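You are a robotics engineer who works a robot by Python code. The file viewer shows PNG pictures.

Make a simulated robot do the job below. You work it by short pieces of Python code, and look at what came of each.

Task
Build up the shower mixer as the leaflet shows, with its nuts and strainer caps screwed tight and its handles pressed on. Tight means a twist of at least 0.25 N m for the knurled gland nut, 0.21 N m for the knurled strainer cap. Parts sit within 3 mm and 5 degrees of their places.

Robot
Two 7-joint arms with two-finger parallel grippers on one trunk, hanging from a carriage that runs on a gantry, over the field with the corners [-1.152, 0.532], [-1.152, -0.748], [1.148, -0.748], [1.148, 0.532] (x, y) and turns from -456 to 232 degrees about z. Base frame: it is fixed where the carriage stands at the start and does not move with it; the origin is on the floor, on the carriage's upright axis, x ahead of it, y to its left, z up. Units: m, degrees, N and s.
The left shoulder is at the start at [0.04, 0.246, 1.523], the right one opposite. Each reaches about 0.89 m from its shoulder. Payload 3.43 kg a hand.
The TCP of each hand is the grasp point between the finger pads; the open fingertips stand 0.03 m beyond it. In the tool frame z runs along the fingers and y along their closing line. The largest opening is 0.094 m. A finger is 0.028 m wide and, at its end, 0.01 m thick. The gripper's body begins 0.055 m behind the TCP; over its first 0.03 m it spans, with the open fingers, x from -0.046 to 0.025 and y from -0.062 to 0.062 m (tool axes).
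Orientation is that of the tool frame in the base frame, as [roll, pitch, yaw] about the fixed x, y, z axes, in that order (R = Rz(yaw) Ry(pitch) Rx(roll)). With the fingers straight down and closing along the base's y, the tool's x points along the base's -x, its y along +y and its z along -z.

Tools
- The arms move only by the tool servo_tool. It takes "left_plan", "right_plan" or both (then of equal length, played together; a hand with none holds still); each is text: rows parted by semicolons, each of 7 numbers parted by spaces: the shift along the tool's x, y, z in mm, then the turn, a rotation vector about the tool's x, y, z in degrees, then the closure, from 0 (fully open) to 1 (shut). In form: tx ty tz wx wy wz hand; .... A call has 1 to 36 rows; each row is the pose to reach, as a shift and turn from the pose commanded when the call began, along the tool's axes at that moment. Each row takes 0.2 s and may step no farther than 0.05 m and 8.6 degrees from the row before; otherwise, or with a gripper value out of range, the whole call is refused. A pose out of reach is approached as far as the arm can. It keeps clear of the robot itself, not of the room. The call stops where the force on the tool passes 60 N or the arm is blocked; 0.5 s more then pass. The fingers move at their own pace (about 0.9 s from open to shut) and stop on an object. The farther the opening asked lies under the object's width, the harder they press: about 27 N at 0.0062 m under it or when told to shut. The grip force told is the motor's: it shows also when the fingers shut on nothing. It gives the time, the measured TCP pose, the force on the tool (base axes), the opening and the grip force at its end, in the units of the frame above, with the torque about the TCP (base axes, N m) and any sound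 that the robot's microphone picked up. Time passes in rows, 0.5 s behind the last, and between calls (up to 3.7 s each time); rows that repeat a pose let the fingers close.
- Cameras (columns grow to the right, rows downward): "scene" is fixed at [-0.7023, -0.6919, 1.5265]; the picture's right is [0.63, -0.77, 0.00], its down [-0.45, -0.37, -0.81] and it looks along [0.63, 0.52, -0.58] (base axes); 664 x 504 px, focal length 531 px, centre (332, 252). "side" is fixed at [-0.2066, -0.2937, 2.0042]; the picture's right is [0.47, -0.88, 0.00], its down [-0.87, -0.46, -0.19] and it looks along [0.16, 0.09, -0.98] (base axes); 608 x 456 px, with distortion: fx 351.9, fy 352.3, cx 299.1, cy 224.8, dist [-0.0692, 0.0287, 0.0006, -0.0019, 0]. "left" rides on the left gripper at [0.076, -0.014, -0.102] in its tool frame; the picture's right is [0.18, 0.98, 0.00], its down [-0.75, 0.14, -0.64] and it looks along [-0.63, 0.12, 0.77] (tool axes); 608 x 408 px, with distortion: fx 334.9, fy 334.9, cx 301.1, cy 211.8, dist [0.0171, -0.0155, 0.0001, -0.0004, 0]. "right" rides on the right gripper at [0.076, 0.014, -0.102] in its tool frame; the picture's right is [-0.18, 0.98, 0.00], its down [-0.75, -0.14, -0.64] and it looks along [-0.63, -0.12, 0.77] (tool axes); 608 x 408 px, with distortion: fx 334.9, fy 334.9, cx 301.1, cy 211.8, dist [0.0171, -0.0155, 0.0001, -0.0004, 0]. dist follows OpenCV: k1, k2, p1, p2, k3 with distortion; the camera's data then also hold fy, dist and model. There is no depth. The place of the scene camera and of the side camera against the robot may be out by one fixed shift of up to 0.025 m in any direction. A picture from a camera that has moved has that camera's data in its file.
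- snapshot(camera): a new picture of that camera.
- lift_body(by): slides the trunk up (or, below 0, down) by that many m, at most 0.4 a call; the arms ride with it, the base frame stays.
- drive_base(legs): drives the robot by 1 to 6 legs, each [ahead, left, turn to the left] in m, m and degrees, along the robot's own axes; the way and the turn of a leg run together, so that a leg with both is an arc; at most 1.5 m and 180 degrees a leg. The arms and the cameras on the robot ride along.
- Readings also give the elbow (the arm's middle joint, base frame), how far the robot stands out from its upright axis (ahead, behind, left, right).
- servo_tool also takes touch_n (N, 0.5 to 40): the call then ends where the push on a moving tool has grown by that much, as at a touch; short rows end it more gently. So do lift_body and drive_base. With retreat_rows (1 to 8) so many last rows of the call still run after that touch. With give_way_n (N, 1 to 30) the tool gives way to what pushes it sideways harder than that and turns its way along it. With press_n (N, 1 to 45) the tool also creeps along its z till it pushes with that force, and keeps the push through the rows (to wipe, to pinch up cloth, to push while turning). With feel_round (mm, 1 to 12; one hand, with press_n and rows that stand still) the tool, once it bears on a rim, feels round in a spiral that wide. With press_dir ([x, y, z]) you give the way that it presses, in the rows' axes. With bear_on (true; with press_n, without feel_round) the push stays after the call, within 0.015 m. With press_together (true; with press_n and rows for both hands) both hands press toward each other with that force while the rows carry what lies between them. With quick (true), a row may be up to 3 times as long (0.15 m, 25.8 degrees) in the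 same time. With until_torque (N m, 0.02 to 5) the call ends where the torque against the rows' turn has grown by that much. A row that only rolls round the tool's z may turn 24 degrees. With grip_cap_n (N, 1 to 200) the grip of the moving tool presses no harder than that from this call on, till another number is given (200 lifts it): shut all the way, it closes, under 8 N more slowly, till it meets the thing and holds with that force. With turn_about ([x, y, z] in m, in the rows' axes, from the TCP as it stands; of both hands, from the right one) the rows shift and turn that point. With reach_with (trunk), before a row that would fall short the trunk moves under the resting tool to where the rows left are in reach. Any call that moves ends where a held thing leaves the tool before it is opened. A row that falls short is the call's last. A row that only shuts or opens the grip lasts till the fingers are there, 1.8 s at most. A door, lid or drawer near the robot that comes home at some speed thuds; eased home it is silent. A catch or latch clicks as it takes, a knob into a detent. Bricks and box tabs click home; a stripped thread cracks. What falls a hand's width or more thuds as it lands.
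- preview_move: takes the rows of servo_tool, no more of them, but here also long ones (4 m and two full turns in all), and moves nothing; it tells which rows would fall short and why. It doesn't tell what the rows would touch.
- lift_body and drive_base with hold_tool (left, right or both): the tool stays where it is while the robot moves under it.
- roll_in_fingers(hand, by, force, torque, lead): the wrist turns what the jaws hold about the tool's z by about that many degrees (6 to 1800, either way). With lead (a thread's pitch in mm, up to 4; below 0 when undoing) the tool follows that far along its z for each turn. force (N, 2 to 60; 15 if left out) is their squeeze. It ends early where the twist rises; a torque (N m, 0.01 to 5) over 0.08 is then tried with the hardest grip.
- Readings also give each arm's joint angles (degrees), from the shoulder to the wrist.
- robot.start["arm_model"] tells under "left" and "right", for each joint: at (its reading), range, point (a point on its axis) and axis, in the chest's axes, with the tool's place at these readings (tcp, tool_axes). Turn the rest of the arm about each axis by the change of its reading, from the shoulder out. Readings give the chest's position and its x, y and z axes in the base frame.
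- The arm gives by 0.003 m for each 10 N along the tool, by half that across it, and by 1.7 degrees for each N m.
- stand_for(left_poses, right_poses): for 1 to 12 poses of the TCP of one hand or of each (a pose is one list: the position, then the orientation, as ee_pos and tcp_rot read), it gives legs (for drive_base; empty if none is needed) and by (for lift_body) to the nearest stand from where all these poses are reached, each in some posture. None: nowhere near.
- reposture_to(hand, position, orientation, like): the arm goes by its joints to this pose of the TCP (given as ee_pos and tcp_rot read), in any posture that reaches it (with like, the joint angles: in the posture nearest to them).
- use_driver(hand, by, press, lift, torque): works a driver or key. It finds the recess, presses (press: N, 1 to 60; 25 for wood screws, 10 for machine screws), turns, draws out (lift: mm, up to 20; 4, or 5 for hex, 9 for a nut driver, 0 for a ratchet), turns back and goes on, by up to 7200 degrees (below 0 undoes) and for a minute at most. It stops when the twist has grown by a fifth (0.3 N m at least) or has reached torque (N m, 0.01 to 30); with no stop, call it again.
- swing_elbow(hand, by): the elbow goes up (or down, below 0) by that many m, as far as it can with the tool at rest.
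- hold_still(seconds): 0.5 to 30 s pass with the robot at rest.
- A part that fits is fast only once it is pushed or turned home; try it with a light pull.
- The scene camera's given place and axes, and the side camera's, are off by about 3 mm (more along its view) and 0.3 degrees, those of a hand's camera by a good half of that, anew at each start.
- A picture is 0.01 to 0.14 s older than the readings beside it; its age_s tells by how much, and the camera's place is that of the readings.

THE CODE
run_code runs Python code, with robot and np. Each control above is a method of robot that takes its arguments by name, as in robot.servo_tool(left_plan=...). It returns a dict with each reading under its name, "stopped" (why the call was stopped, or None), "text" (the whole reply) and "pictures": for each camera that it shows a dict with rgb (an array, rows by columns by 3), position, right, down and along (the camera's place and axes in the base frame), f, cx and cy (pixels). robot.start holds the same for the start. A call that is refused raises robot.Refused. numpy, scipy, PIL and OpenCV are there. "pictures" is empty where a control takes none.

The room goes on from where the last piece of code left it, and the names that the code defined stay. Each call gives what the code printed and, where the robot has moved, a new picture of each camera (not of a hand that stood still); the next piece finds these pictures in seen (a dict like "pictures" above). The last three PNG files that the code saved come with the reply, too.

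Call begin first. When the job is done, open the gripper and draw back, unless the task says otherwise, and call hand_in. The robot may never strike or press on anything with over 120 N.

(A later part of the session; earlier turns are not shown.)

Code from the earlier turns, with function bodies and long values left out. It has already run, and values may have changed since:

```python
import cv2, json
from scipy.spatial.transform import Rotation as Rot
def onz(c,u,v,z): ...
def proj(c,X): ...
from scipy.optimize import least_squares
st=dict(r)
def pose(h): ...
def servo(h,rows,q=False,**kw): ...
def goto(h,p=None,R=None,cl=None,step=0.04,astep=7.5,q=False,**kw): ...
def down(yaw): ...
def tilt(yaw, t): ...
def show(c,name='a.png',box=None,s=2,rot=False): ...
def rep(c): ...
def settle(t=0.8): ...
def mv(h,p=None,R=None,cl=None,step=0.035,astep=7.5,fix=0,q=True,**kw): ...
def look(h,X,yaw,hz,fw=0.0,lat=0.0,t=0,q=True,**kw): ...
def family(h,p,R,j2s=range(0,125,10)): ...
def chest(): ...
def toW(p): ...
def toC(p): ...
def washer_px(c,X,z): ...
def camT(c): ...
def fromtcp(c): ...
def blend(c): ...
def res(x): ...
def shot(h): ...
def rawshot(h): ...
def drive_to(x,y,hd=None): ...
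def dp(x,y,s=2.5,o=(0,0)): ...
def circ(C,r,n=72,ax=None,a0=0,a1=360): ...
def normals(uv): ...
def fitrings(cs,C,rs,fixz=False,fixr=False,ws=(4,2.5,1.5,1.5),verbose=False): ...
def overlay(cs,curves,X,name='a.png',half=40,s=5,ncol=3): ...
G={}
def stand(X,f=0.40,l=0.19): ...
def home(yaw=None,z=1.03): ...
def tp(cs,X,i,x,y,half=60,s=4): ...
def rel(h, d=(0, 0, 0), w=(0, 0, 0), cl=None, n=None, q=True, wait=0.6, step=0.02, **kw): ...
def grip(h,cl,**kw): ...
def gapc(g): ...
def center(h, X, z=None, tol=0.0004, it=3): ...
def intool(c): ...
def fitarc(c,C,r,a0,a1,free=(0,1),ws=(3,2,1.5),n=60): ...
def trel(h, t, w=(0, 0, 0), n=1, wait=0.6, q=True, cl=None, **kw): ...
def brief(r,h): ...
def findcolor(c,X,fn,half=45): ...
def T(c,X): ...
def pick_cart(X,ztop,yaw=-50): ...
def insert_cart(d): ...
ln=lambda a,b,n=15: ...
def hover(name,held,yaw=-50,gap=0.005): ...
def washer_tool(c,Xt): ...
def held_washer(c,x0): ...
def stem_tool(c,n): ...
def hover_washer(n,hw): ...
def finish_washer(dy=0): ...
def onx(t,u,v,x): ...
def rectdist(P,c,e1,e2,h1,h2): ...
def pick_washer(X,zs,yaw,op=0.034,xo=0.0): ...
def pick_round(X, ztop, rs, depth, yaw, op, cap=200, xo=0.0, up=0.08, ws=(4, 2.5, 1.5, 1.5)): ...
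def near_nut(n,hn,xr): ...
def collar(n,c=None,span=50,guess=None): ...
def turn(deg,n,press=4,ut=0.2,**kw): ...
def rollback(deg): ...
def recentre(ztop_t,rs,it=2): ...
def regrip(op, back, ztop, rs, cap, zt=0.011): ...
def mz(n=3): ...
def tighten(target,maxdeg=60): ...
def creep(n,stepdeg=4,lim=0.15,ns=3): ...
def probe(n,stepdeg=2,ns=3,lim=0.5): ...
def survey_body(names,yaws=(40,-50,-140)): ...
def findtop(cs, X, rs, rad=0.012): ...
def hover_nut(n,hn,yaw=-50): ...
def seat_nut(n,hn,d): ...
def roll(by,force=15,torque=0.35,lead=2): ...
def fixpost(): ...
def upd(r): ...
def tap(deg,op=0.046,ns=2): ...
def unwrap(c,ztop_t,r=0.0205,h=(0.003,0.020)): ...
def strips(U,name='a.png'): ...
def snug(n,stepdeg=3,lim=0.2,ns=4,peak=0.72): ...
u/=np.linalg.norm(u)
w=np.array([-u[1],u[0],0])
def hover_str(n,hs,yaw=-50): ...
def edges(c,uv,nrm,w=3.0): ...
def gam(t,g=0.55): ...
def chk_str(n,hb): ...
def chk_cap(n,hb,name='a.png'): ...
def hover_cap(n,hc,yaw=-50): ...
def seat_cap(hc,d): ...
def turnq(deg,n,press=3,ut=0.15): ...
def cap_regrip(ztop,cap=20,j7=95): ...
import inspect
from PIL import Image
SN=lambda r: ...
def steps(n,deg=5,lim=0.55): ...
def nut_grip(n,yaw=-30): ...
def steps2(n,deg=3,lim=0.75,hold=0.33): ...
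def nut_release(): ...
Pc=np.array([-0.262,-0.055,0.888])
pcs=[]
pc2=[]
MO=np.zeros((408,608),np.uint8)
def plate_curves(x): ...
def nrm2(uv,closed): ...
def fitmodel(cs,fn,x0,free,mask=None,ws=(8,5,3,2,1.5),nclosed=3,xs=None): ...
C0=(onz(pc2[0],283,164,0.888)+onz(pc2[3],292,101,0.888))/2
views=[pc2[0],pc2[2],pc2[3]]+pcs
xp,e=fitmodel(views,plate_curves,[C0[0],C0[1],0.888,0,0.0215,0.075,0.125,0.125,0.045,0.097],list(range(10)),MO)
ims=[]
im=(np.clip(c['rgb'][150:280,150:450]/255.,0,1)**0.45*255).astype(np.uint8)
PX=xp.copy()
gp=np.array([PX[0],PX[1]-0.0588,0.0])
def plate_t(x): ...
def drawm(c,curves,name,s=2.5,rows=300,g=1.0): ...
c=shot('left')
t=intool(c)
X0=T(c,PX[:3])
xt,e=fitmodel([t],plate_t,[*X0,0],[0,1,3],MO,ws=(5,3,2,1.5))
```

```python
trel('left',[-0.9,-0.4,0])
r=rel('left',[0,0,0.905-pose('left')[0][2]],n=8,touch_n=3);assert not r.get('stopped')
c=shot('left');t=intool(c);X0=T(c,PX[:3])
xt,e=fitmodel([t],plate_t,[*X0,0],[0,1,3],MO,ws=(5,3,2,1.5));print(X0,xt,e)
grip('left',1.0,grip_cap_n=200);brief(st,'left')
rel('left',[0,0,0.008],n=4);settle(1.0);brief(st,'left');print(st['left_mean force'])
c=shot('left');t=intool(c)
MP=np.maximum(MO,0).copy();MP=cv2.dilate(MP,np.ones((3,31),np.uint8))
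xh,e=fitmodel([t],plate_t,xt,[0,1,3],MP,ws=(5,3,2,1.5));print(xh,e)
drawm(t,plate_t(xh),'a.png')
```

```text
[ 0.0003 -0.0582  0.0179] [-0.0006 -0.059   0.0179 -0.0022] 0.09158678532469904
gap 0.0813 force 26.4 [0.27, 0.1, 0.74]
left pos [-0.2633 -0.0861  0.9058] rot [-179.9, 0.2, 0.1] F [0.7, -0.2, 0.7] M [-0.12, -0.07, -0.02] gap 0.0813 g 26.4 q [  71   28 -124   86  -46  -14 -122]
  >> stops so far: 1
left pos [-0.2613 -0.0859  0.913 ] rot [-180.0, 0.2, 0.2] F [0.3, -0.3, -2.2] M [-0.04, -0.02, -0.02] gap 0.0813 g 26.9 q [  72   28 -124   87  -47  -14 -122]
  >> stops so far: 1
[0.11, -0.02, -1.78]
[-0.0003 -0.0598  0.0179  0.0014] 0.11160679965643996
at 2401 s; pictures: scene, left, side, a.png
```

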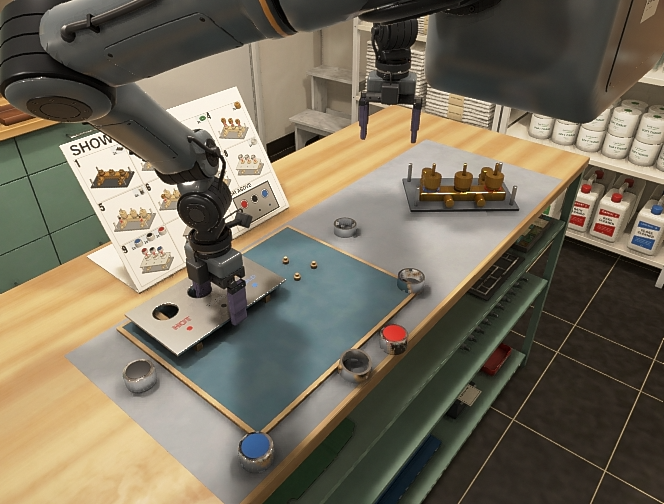

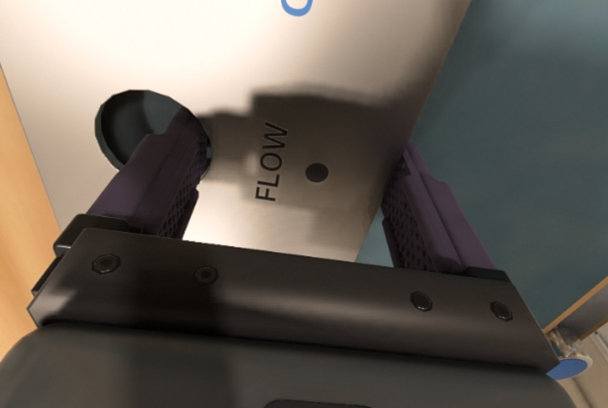

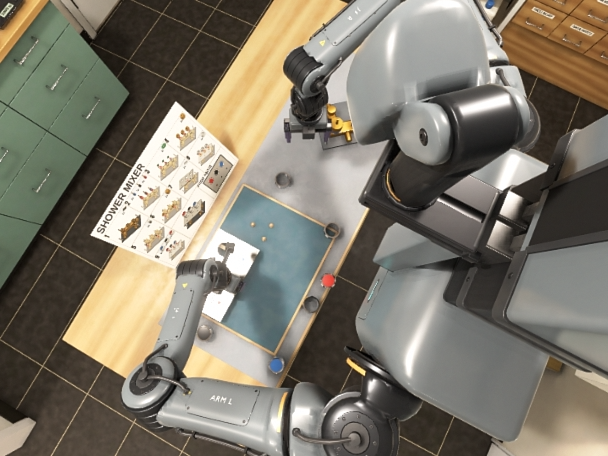

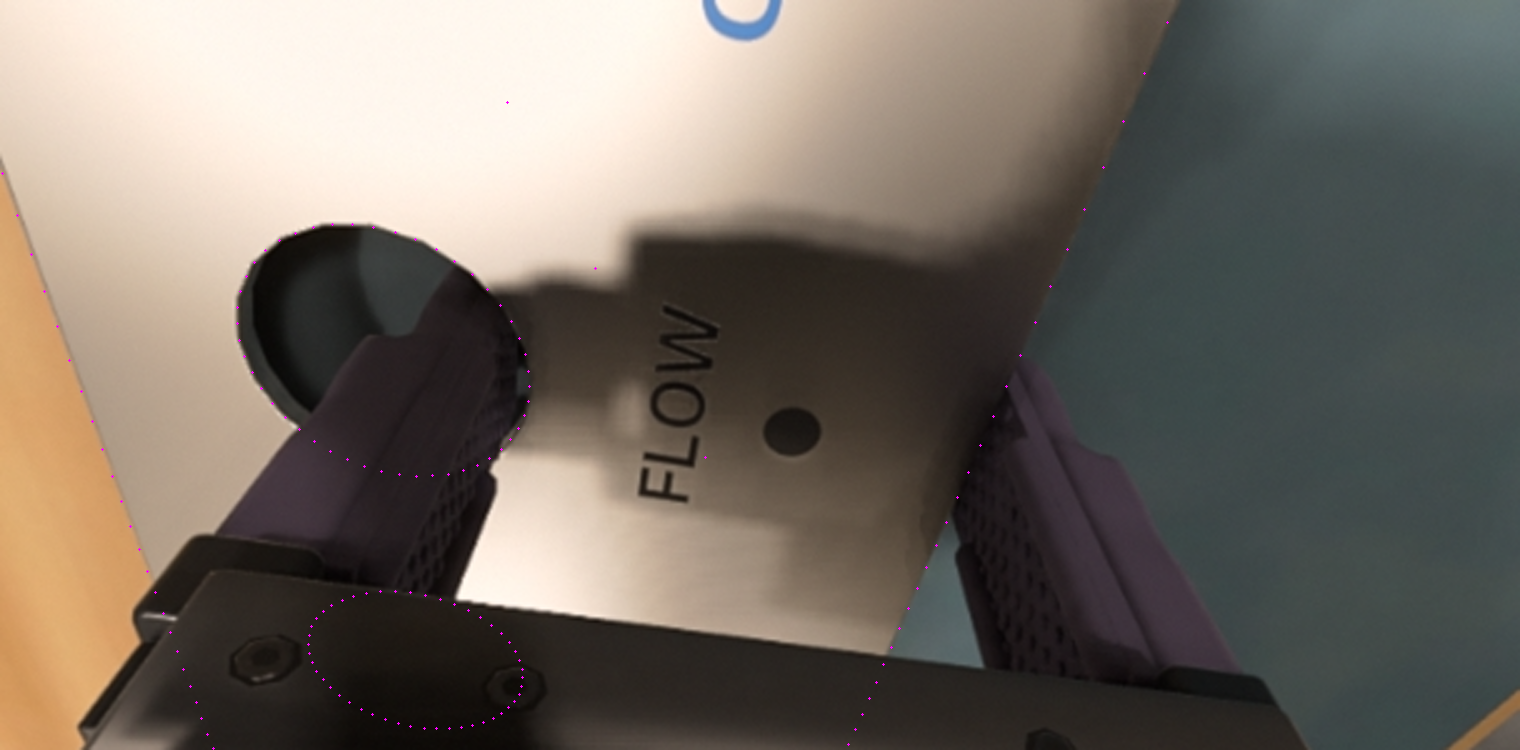

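```python
p=pose('left')[0]
mv('left',[p[0],p[1],0.96],step=0.015)
mv('left',[p[0],p[1]-0.02,1.045],step=0.02)
yawP=float(np.degrees(np.arctan2(u[1],u[0])));print(yawP)
mv('left',None,down(-115),astep=4);mv('left',None,down(yawP),astep=4);fixpost()
c=shot('left');t=intool(c);xh2,e=fitmodel([t],plate_t,xh,[0,1,3],MP,ws=(3,2,1.5));print(xh2,e)
B=np.array([0.3947,-0.2110,0.0]);U=np.r_[u[:2],0];W=np.r_[w[:2],0]
tgt=B+W*(0.0598+0.008)
home(None,1.045)
stand(tgt);fixpost()
mv('left',tgt+[0,0,1.045],down(yawP),step=0.02)
c=shot('left');t=intool(c);xh2,e=fitmodel([t],plate_t,xh,[0,1,3],MP,ws=(3,2,1.5));print(xh2,e)
drawm(t,plate_t(xh2),'a.png');brief(st,'left')
```

```text
-49.33640478566001
[-0.0002 -0.0596  0.0179 -0.0031] 0.2528336259912113
at [0.6311, -0.5748, 89.2]
[ 0.0001 -0.0595  0.0179  0.002 ] 0.26416073513259614
left pos [ 0.4461 -0.1671  1.043 ] rot [180.0, 0.0, 130.7] F [-0.3, 0.2, -2.1] M [0.04, -0.02, 0.01] gap 0.0812 g 26.5 q [  75   40 -103  106  -71  -17   16]
  >> stops so far: 1
at 2423 s; pictures: scene, right, left, side, a.png
```

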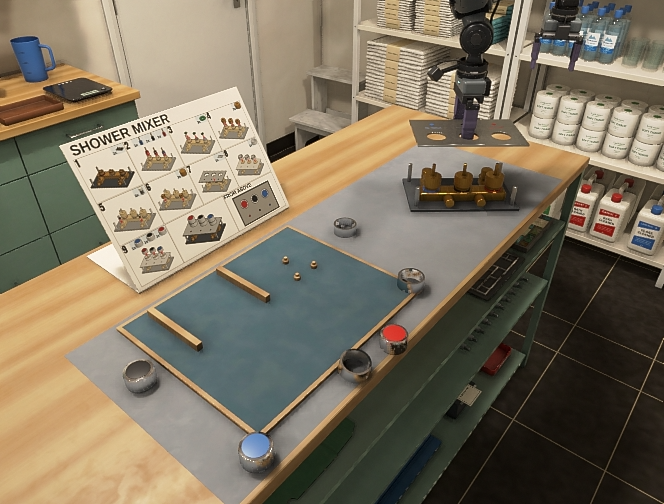

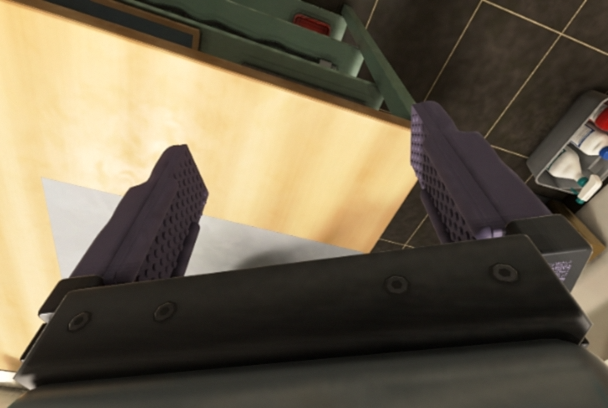

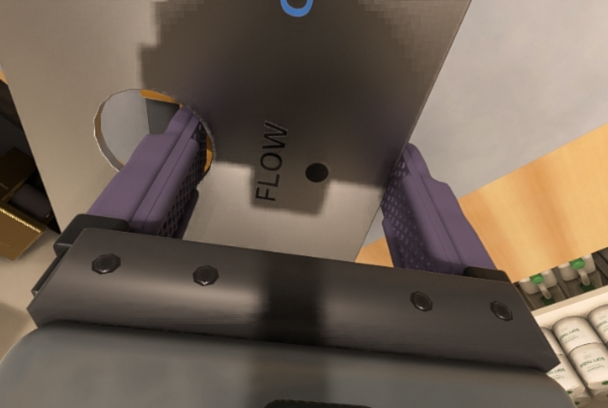

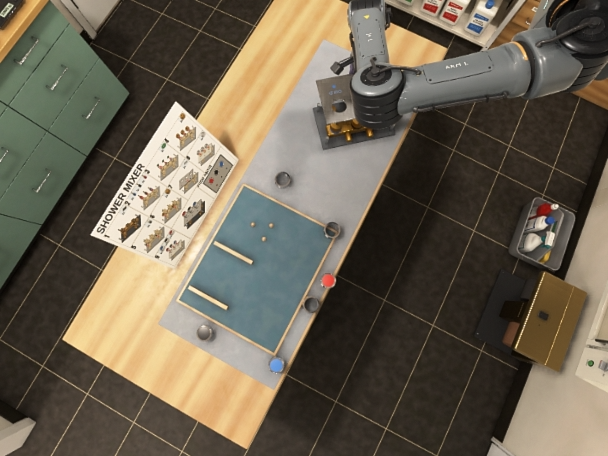

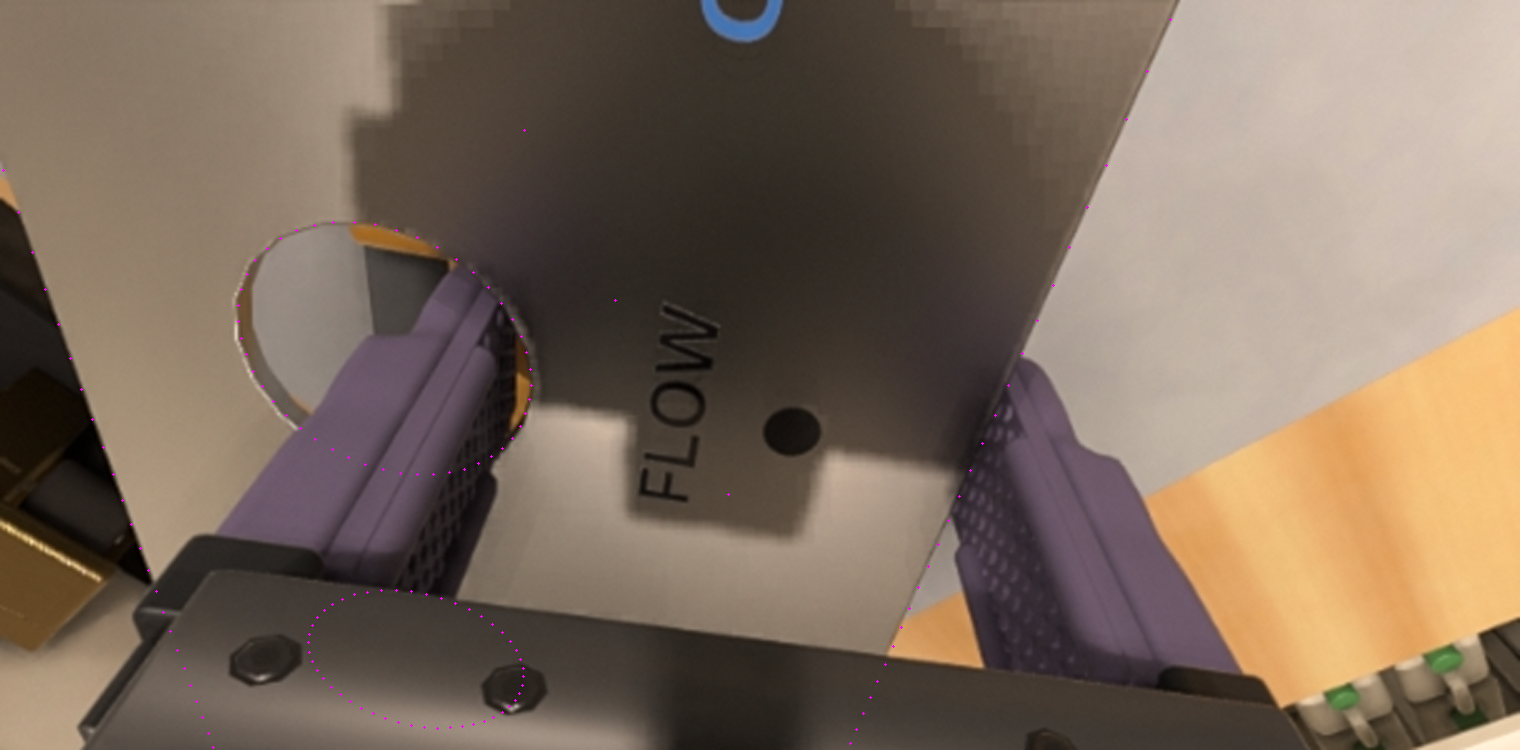

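```python
hP=np.array([-0.0001,-0.0597,0.0179])
def ppose(s,ztop,tl,du=0.0):
    R=down(yawP)@Rot.from_euler('x',tl,degrees=True).as_matrix()
    return B+W*s+U*du+[0,0,ztop]-R@hP,R
p,R=ppose(0.009,0.985,6.0);mv('left',p,R,step=0.015,astep=2)
p,R=ppose(0.009,0.970,6.0);mv('left',p,R,step=0.008)
p,R=ppose(0.009,0.950,6.0);r=rel('left',p-pose('left')[0],n=8,touch_n=2.5);brief(st,'left')
c=shot('left');t=intool(c)
drawm(c,[circ([*B[:2],0.930],0.0208,48),circ([*B[:2],0.960],0.004,16)],'a.png',g=0.7)
show(rawshot('scene') if False else robot.snapshot(camera='scene')['pictures']['scene'],'b.png',box=(390,110,550,230),s=6)
```

```text
left pos [ 0.4484 -0.166   0.9624] rot [-173.8, 0.0, 130.7] F [0.3, -0.4, -2.0] M [0.03, -0.05, -0.04] gap 0.0812 g 26.1 q [  68   31 -107   90  -68  -18   10]
  >> stops so far: 1
at 2430 s; pictures: scene, left, side, a.png, b.png
```

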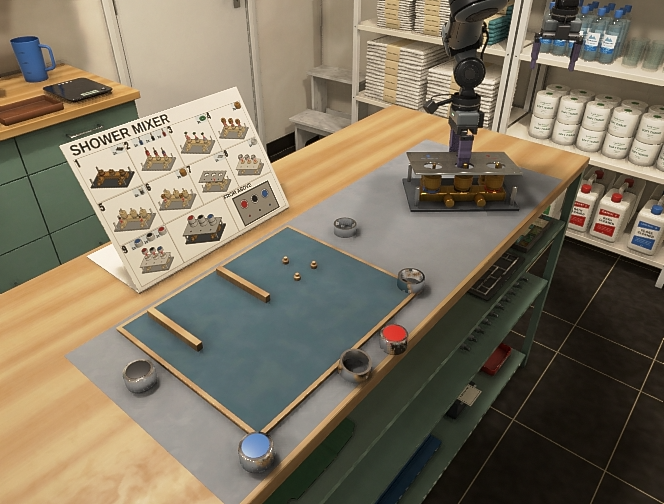

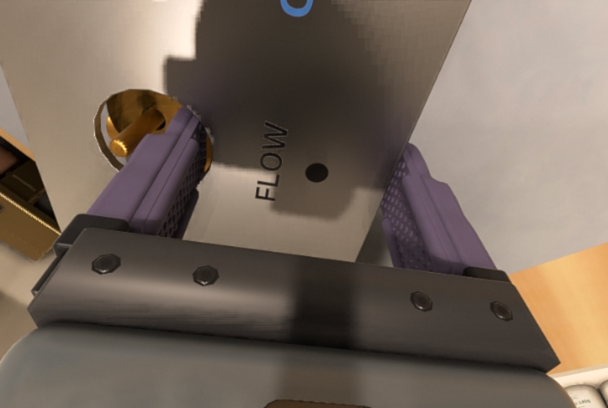

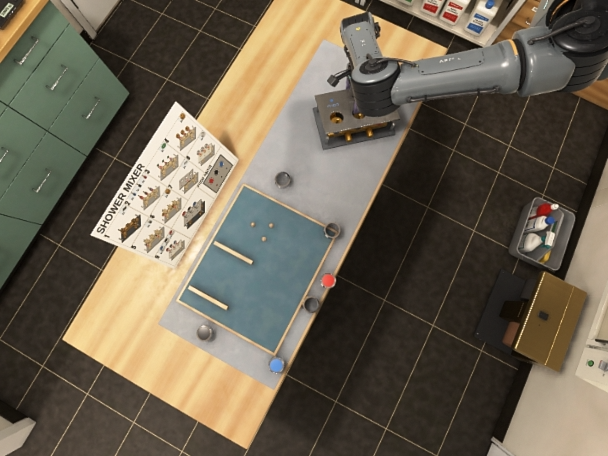

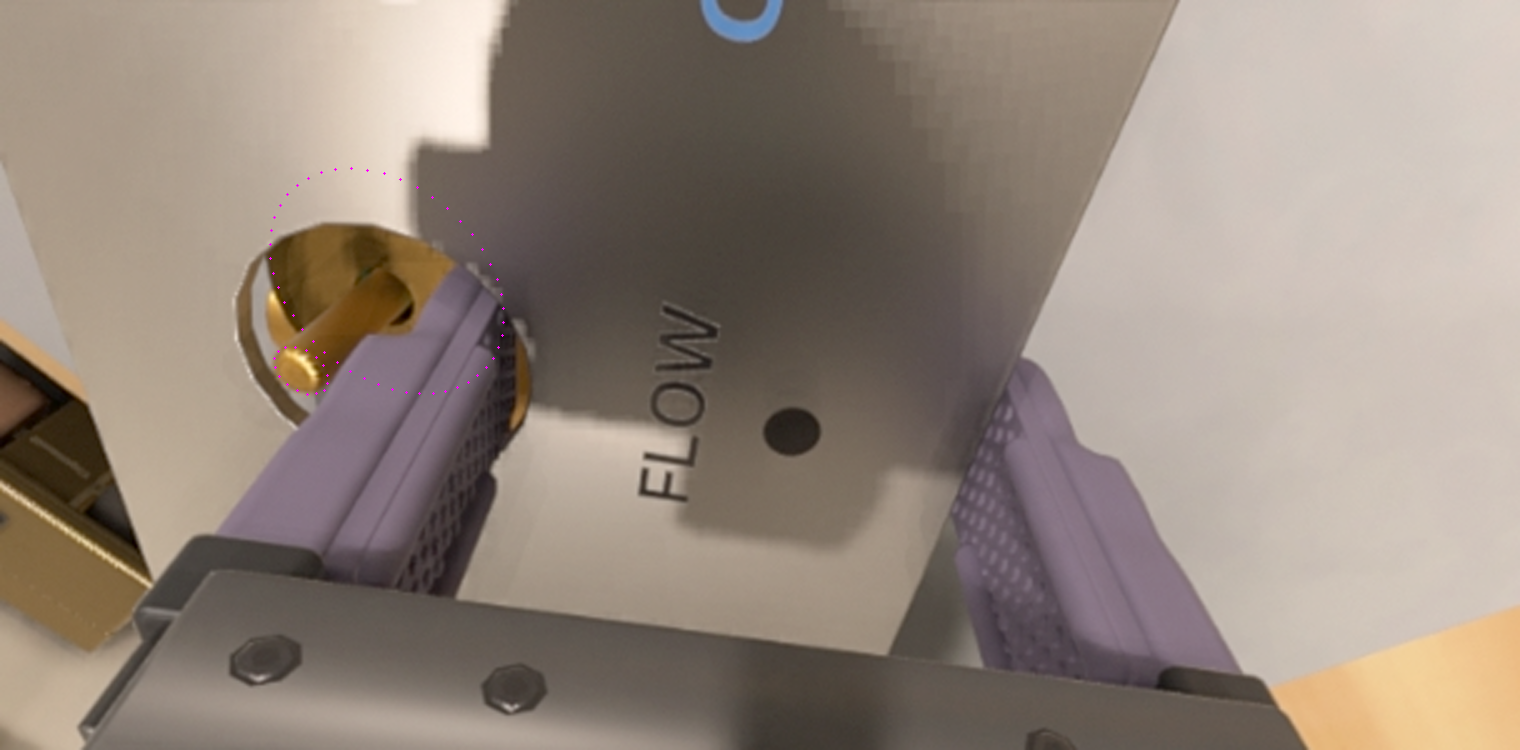

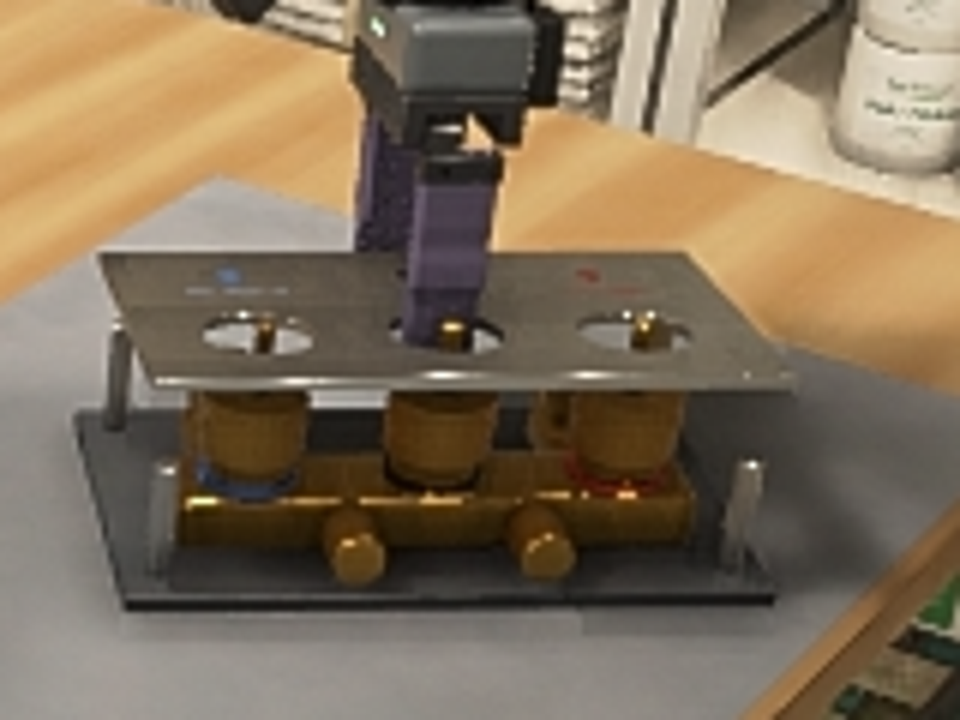

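```python
def holew():
    p,R=pose('left');h=p+R@hP;return np.round([(h-B)@U,(h-B)@W,h[2]],4)
p,R=ppose(0.0163,0.948,6.5);r=goto('left',p,R,None,0.002,2,q=True,touch_n=3);settle();print(r.get('stopped'),holew(),st['left_mean force'])
p,R=ppose(0.0163,0.936,6.5);r=rel('left',p-pose('left')[0],n=8,touch_n=2);print(r.get('stopped'),holew(),st['left_mean force'])
if not r.get('stopped'):
    r=rel('left',[0,0,-0.007],n=14,touch_n=2.5);print(r.get('stopped'),holew(),st['left_mean force'],st['left_moment'])
c=shot('left');t=intool(c)
drawm(c,[circ([*B[:2],0.930],0.0208,48),circ([*B[:2],0.960],0.004,16)],'a.png',g=0.7)
show(robot.snapshot(camera='scene')['pictures']['scene'],'b.png',box=(390,110,550,230),s=6)
```

```text
None [-0.0001  0.017   0.9477] [0.32, -0.24, -2.08]
None [-0.0001  0.0154  0.9348] [0.28, -0.21, -1.67]
left pos [ 0.4523 -0.1607  0.9457] rot [-173.8, 0.1, 130.7] F [1.1, 0.9, -0.4] M [0.02, -0.06, 0.01] gap 0.0812 g 26.8 q [  67   29 -107   86  -66  -17    8]
  >> stops so far: 1 | stopped in row 6 (left hand): the force on the tool changed by as much as was asked; the commanded pose now lies on the row's line, as far along as the tool got
stopped in row 6 (left hand): the force on the tool changed by as much as was asked; the commanded pose now lies on the row's line, as far along as the tool got [-0.0005  0.0152  0.9344] [0.23, 0.03, -1.31] [0.03, -0.04, -0.02]
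at 2438 s; pictures: scene, left, side, a.png, b.png
```

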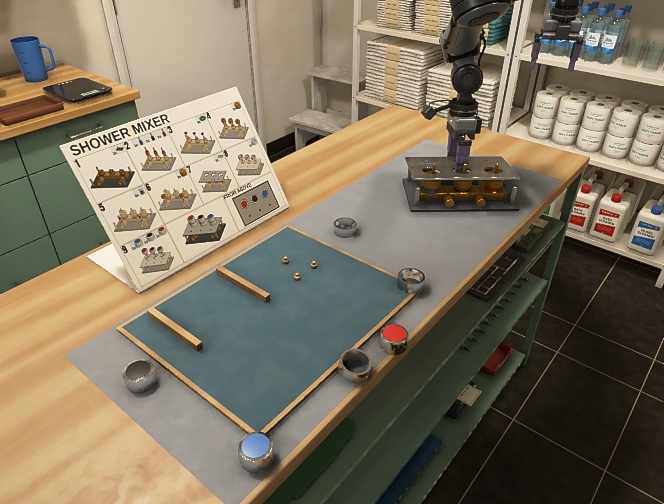

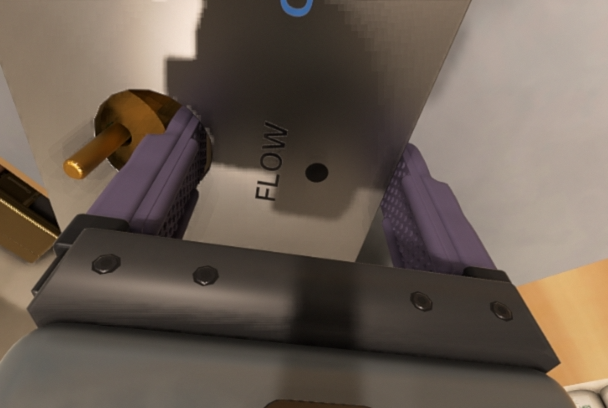

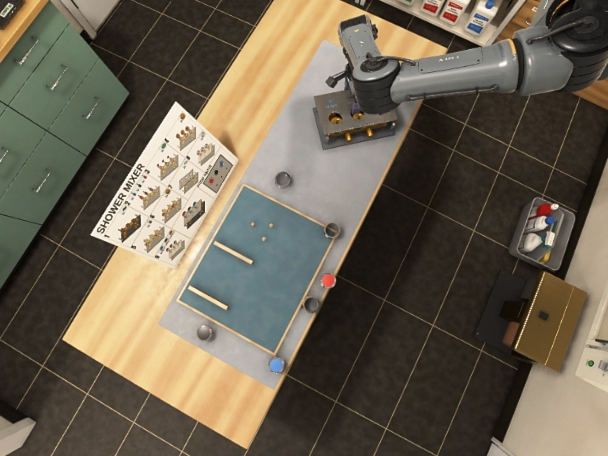

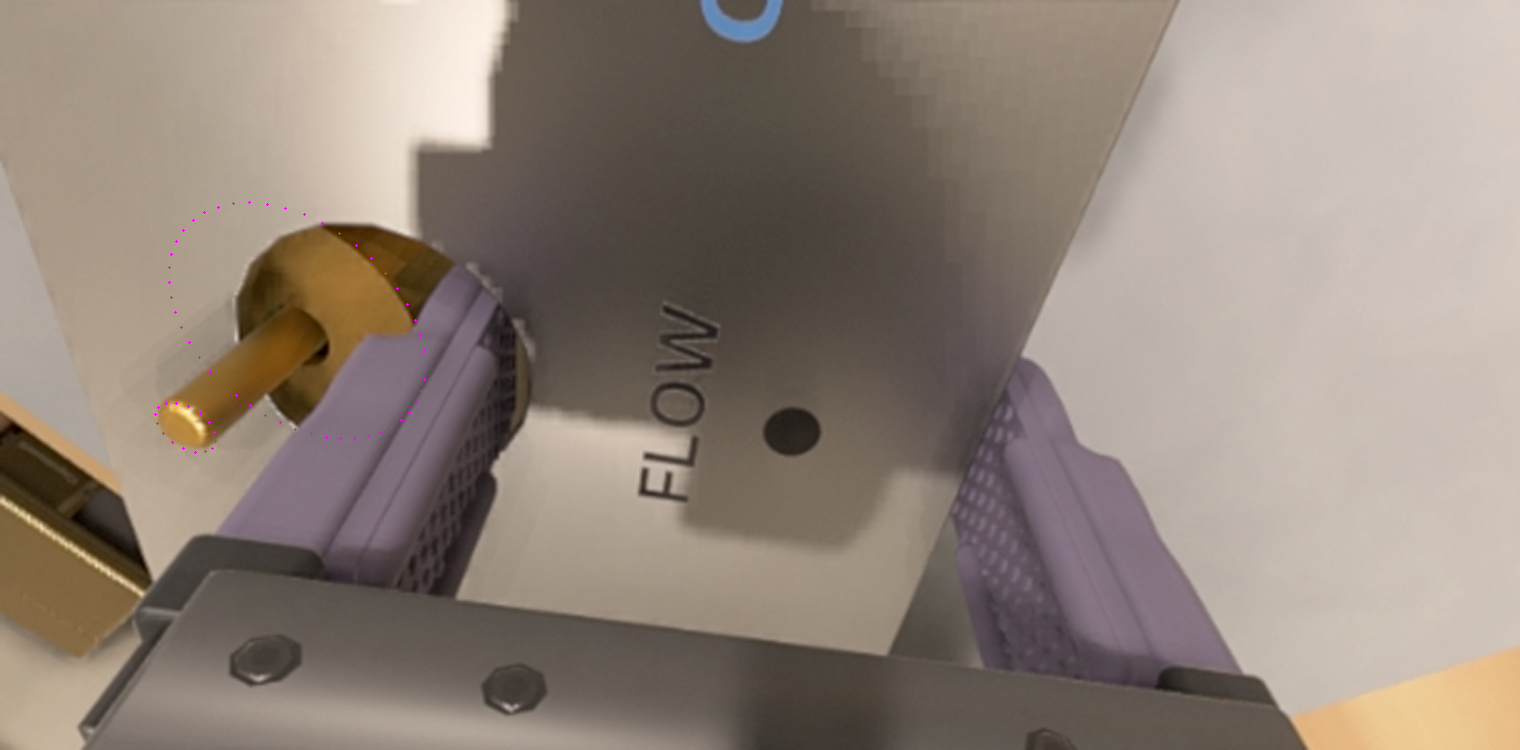

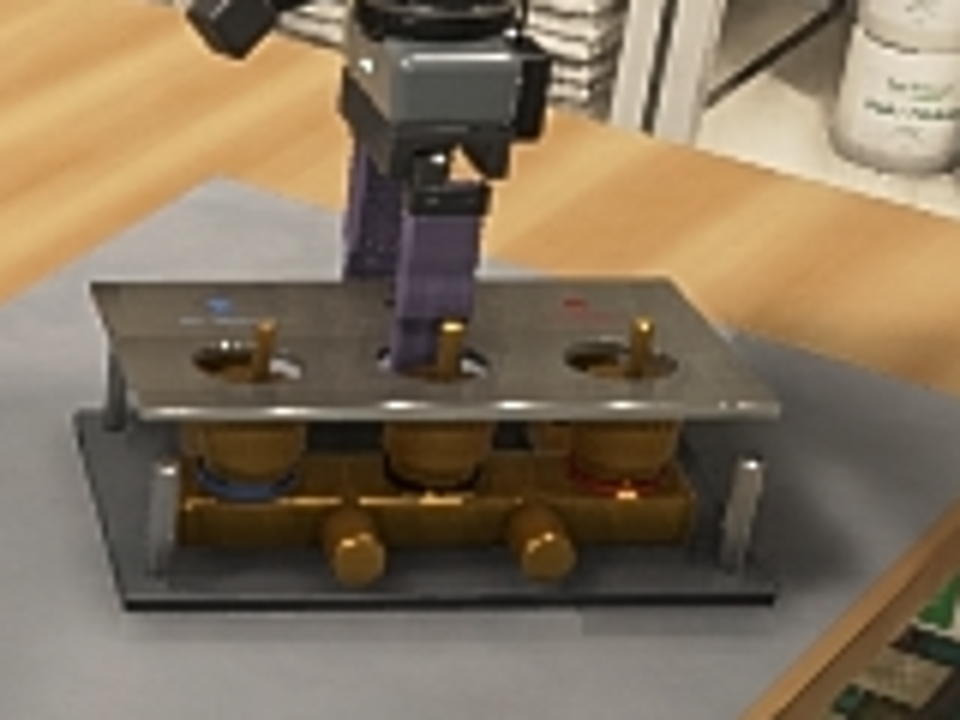

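```python
rel('left',W*0.0012);print(holew(),st['left_mean force'])
r=rel('left',[0,0,-0.003],n=6,touch_n=2.5);print(holew(),st['left_mean force'],st['left_moment'])
servo('left',[[0]*6+[gapc(0.0862)]]*3,True);settle(0.8);brief(st,'left');print(st['left_mean force'])
r=trel('left',[0,0,-20],n=10,touch_n=4);print(r.get('stopped'),st['left_mean force'])
c=shot('left')
drawm(c,[circ([*B[:2],0.930],0.0208,48),circ([*B[:2],0.960],0.004,16)],'a.png',g=0.7)
show(robot.snapshot(camera='scene')['pictures']['scene'],'b.png',box=(390,110,550,230),s=6)
```

```text
[0.     0.0177 0.9335] [-1.24, -0.41, -0.16]
left pos [ 0.4546 -0.1595  0.9449] rot [-173.8, 0.3, 130.7] F [-0.1, 0.3, -1.9] M [0.01, -0.02, -0.01] gap 0.0812 g 26.8 q [  67   29 -107   85  -67  -17    8]
  >> stops so far: 1 | stopped in row 2 (left hand): the force on the tool changed by as much as was asked; the commanded pose now lies on the row's line, as far along as the tool got
[0.0002 0.0178 0.9334] [-1.0, -0.54, -1.7] [-0.01, -0.01, 0.05]
left pos [ 0.4546 -0.1575  0.9453] rot [-173.8, 0.2, 130.6] F [-1.2, 0.0, -0.2] M [0.04, -0.02, 0.0] gap 0.0863 g 0.0 q [  67   28 -107   85  -67  -17    8]
  >> stops so far: 1
[0.08, -0.04, -0.11]
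None [-0.2, 0.1, 0.25]
at 2446 s; pictures: scene, left, side, a.png, b.png
```

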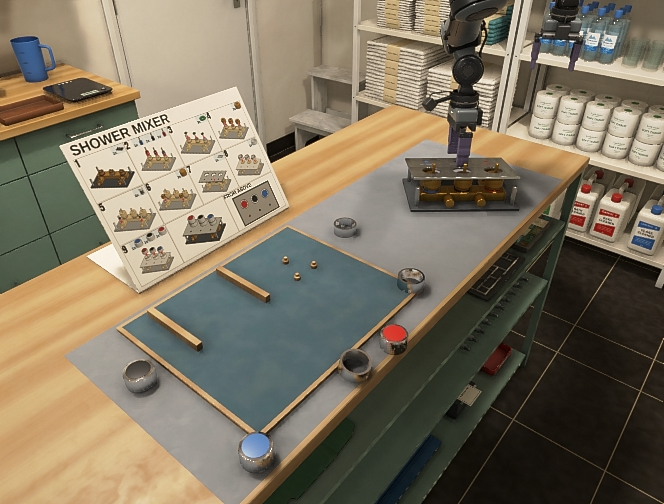

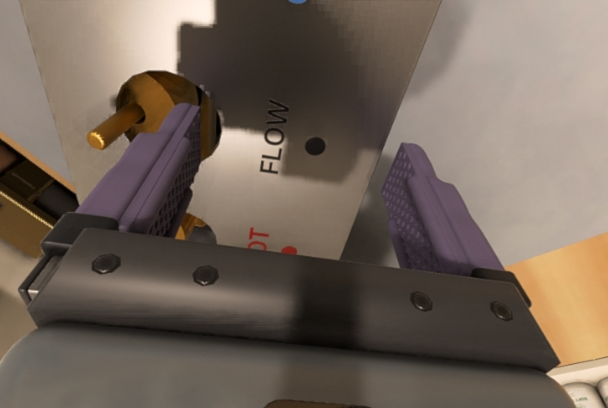

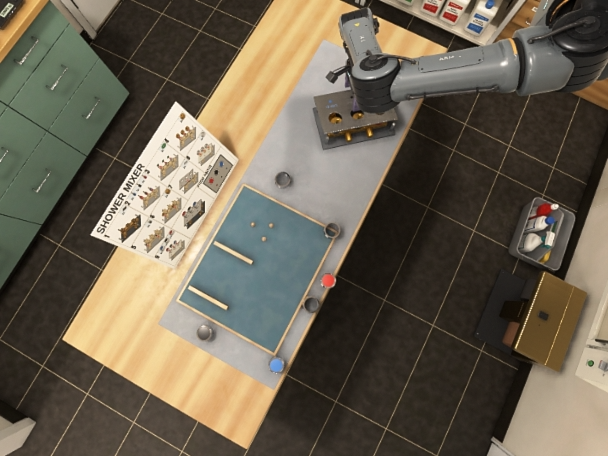

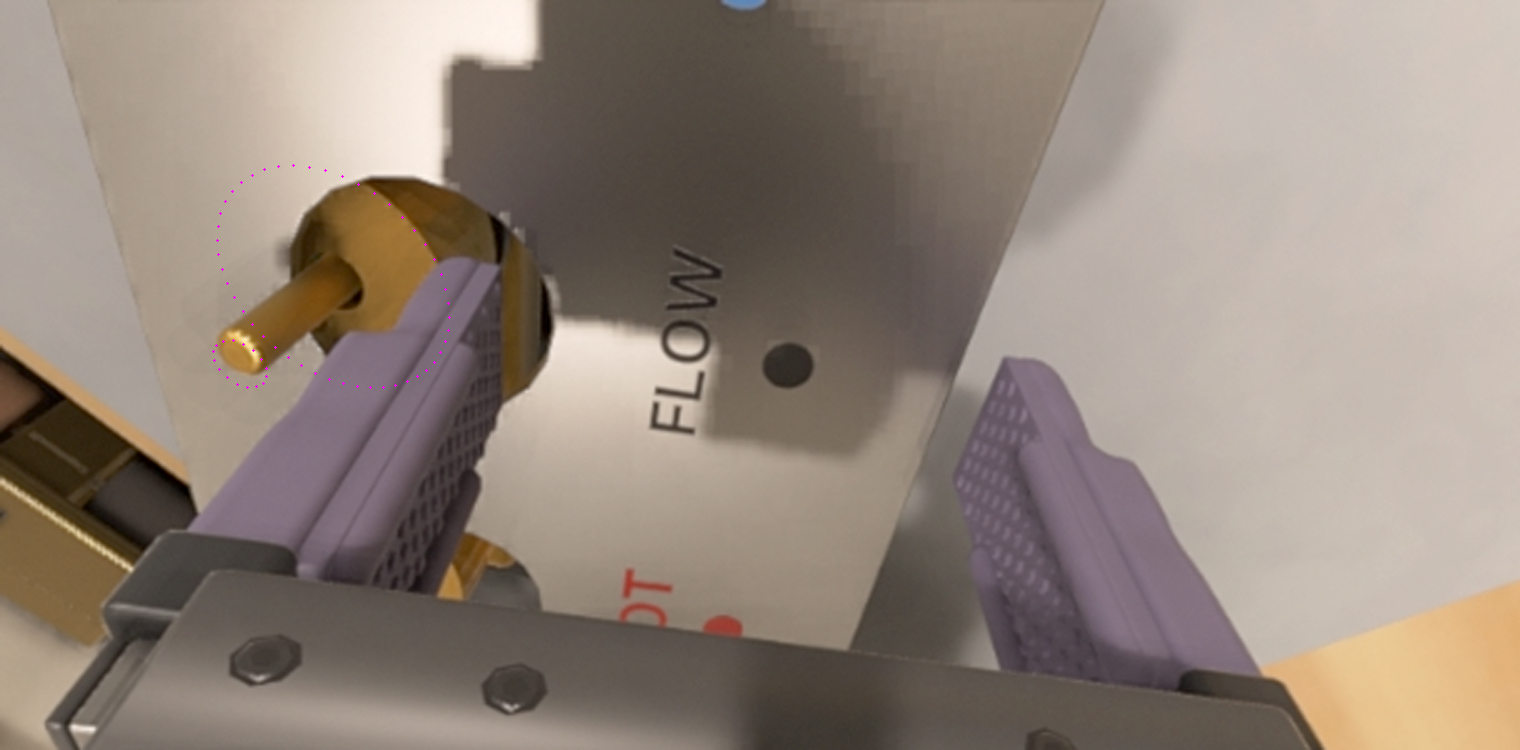

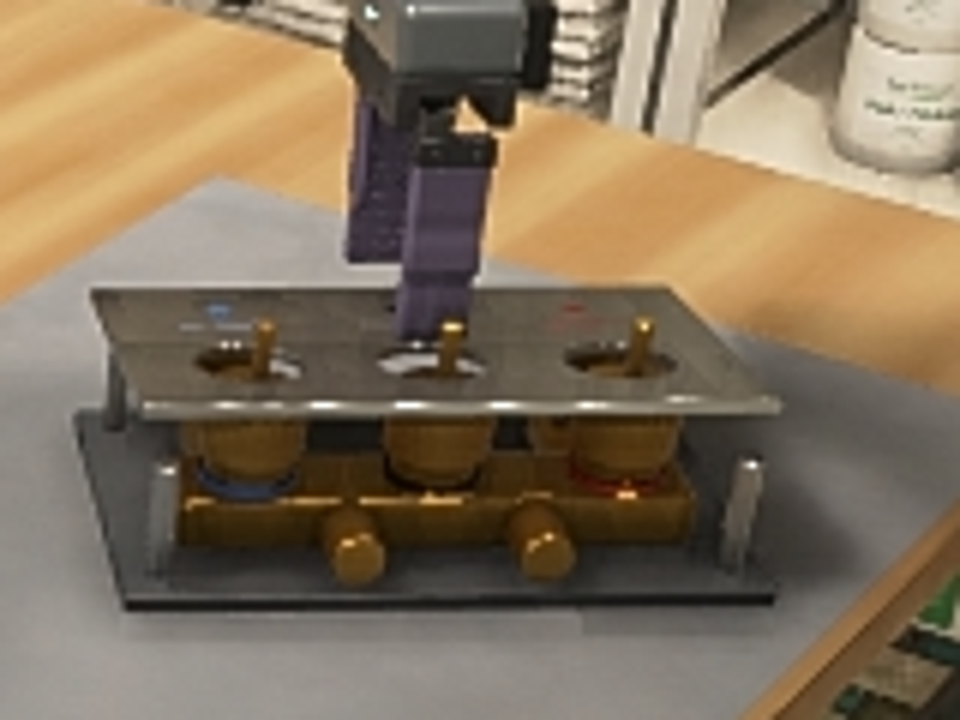

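```python
rel('left',[0,0,0.06]);grip('left',0.0)
Bc=B+W*0.03+[0,0,0.93]
vs=[]
vs.append(look('left',Bc,yawP,0.13,fw=0.06))
vs.append(look('left',Bc,yawP-90,0.12,fw=0.03));fixpost()
mv('left',None,down(yawP))
vs.append(look('left',Bc,yawP+90,0.12,fw=0.07));fixpost()
def plate_w(x):
    du,dw,z,a,tw,tu=x
    R=np.c_[-U,-W,[0,0,1]]@Rot.from_euler('zxy',[a,tw,tu]).as_matrix()
    C=B+U*du+W*dw+[0,0,z]
    return [k@R.T+C for k in plate_curves([0,0,0,0,0.0225,0.075,0.125,0.125,0.05,0.10])]
print(np.linalg.det(np.c_[-U,-W,[0,0,1]]))
xw,e=fitmodel(vs,plate_w,[0,0.017,0.933,0,0.13,0],list(range(6)),MO,ws=(5,3,2,1.5));print(xw,np.degrees(xw[3:]),e)
def multi(vs,curves,name,s=1.5,rows=280,g=1.0):
    ims=[]
    for c in vs:
        im=(np.clip(c['rgb'][:rows]/255.,0,1)**g*255).astype(np.uint8)
        im=cv2.resize(im,None,fx=s,fy=s,interpolation=cv2.INTER_CUBIC)
        for k in curves:
            for p_ in np.atleast_2d(proj(c,k)):
                if np.abs(p_).max()<2000: cv2.circle(im,tuple(np.round((p_+.5)*s-.5).astype(int).tolist()),1,(255,0,255),-1)
        ims.append(im)
    if len(ims)%2: ims.append(ims[0]*0)
    Image.fromarray(np.vstack([np.hstack(ims[i:i+2]) for i in range(0,len(ims),2)])).save(name)
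multi(vs,plate_w(xw),'a.png')
for n in ('red','black','blue'):
    k=[c for c in vs if proj(c,G[n+'_tip'])[1]>10 and not MO[int(proj(c,G[n+'_tip'])[1]),int(proj(c,G[n+'_tip'])[0])]]
    x,e=fitrings(k,[*G[n][:2],0.9595],[0.0038],fixz=True,fixr=True,ws=(3,2,1.5));print(n,len(k),(x[:3]-B)@U,(x[:3]-B)@W,e)
```

```text
gap 0.0941 force 0.1 [0.09, -0.46, -0.04]
1.0
[-0.0012  0.0179  0.9332 -0.0089  0.1391  0.0018] [-0.5073  7.972   0.103 ] 0.24839835073443994
red 1 0.07478737650892017 -0.001270373457966513 0.1756869313672608
black 3 -0.0008765577614029818 -0.0001079506667232637 0.3835985884841455
blue 1 -0.07485093556382993 0.00017434718515009116 0.18114076988631567
at 2462 s; pictures: scene, left, side, a.png
```

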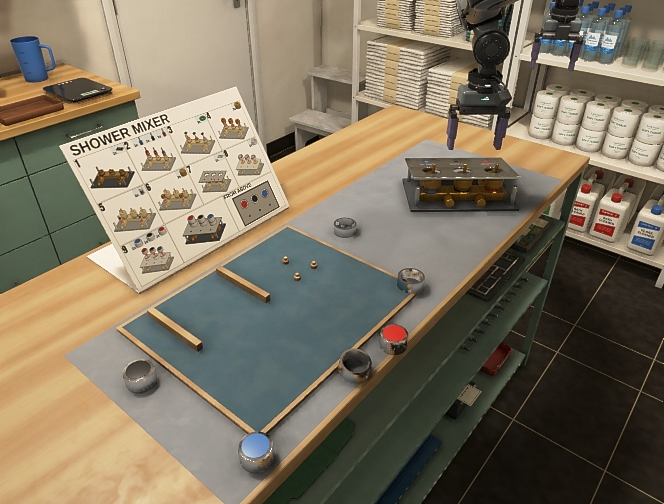

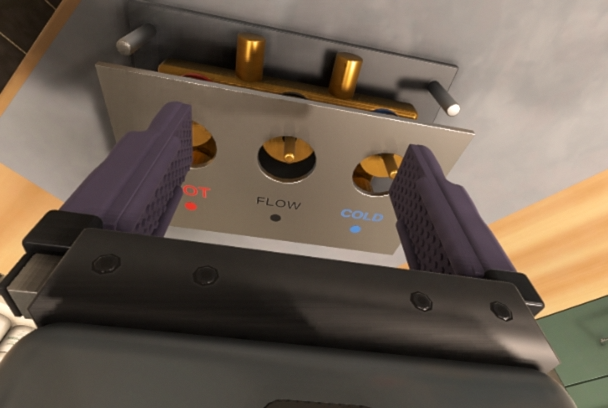

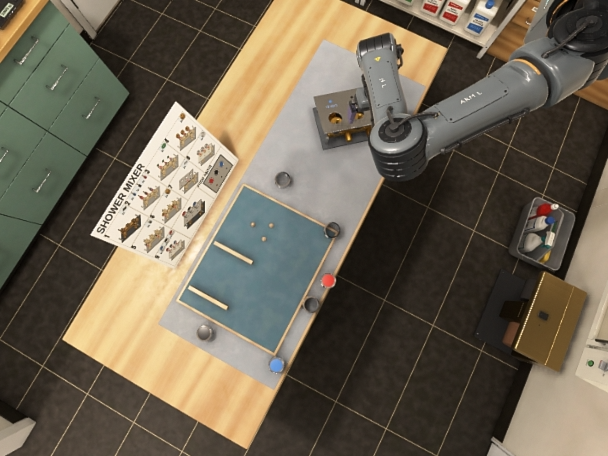

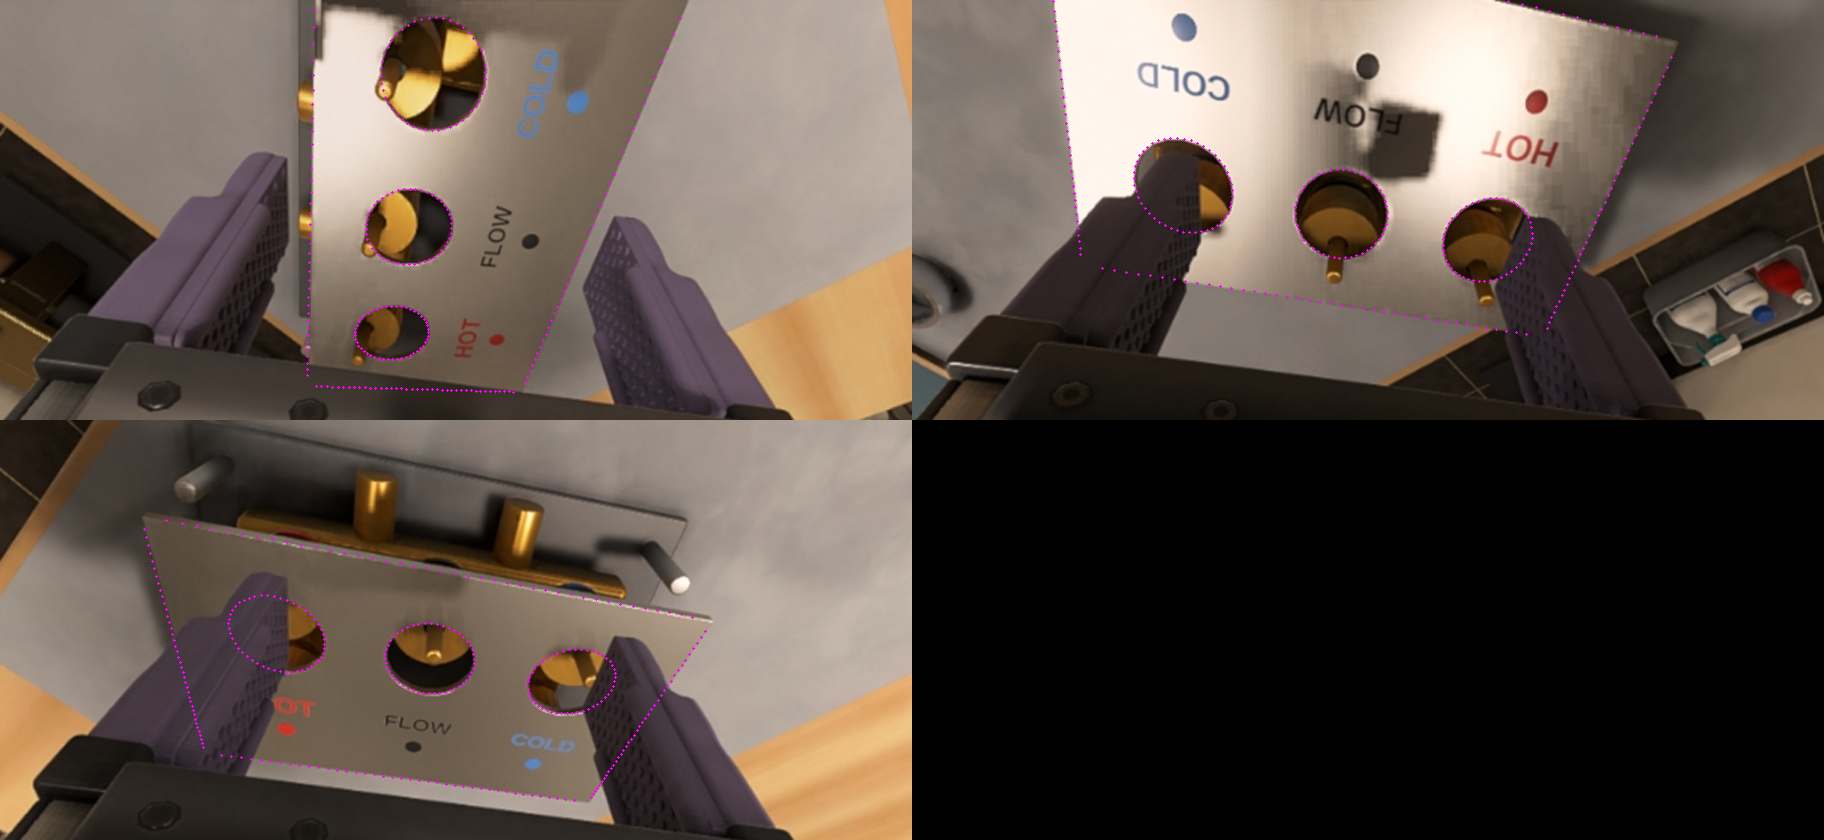

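```python
R=down(yawP+90-0.4)
P0=B+W*0.138-U*0.001
mv('left',P0+[0,0,1.02],R);mv('left',P0+[0,0,0.965],R)
r=rel('left',[0,0,0.936-pose('left')[0][2]],n=6,touch_n=3);assert not r.get('stopped')
def wpos(): return round(float((pose('left')[0]-B)@W),4)
print(wpos())
r=rel('left',-W*(wpos()-0.121),n=12,touch_n=5);print(wpos(),st['left_mean force'],r.get('stopped'))
show(robot.snapshot(camera='scene')['pictures']['scene'],'b.png',box=(390,110,550,230),s=6)
```

```text
0.1377
0.1208 [0.39, 0.7, 0.4] None
at 2472 s; pictures: scene, left, side, b.png
```

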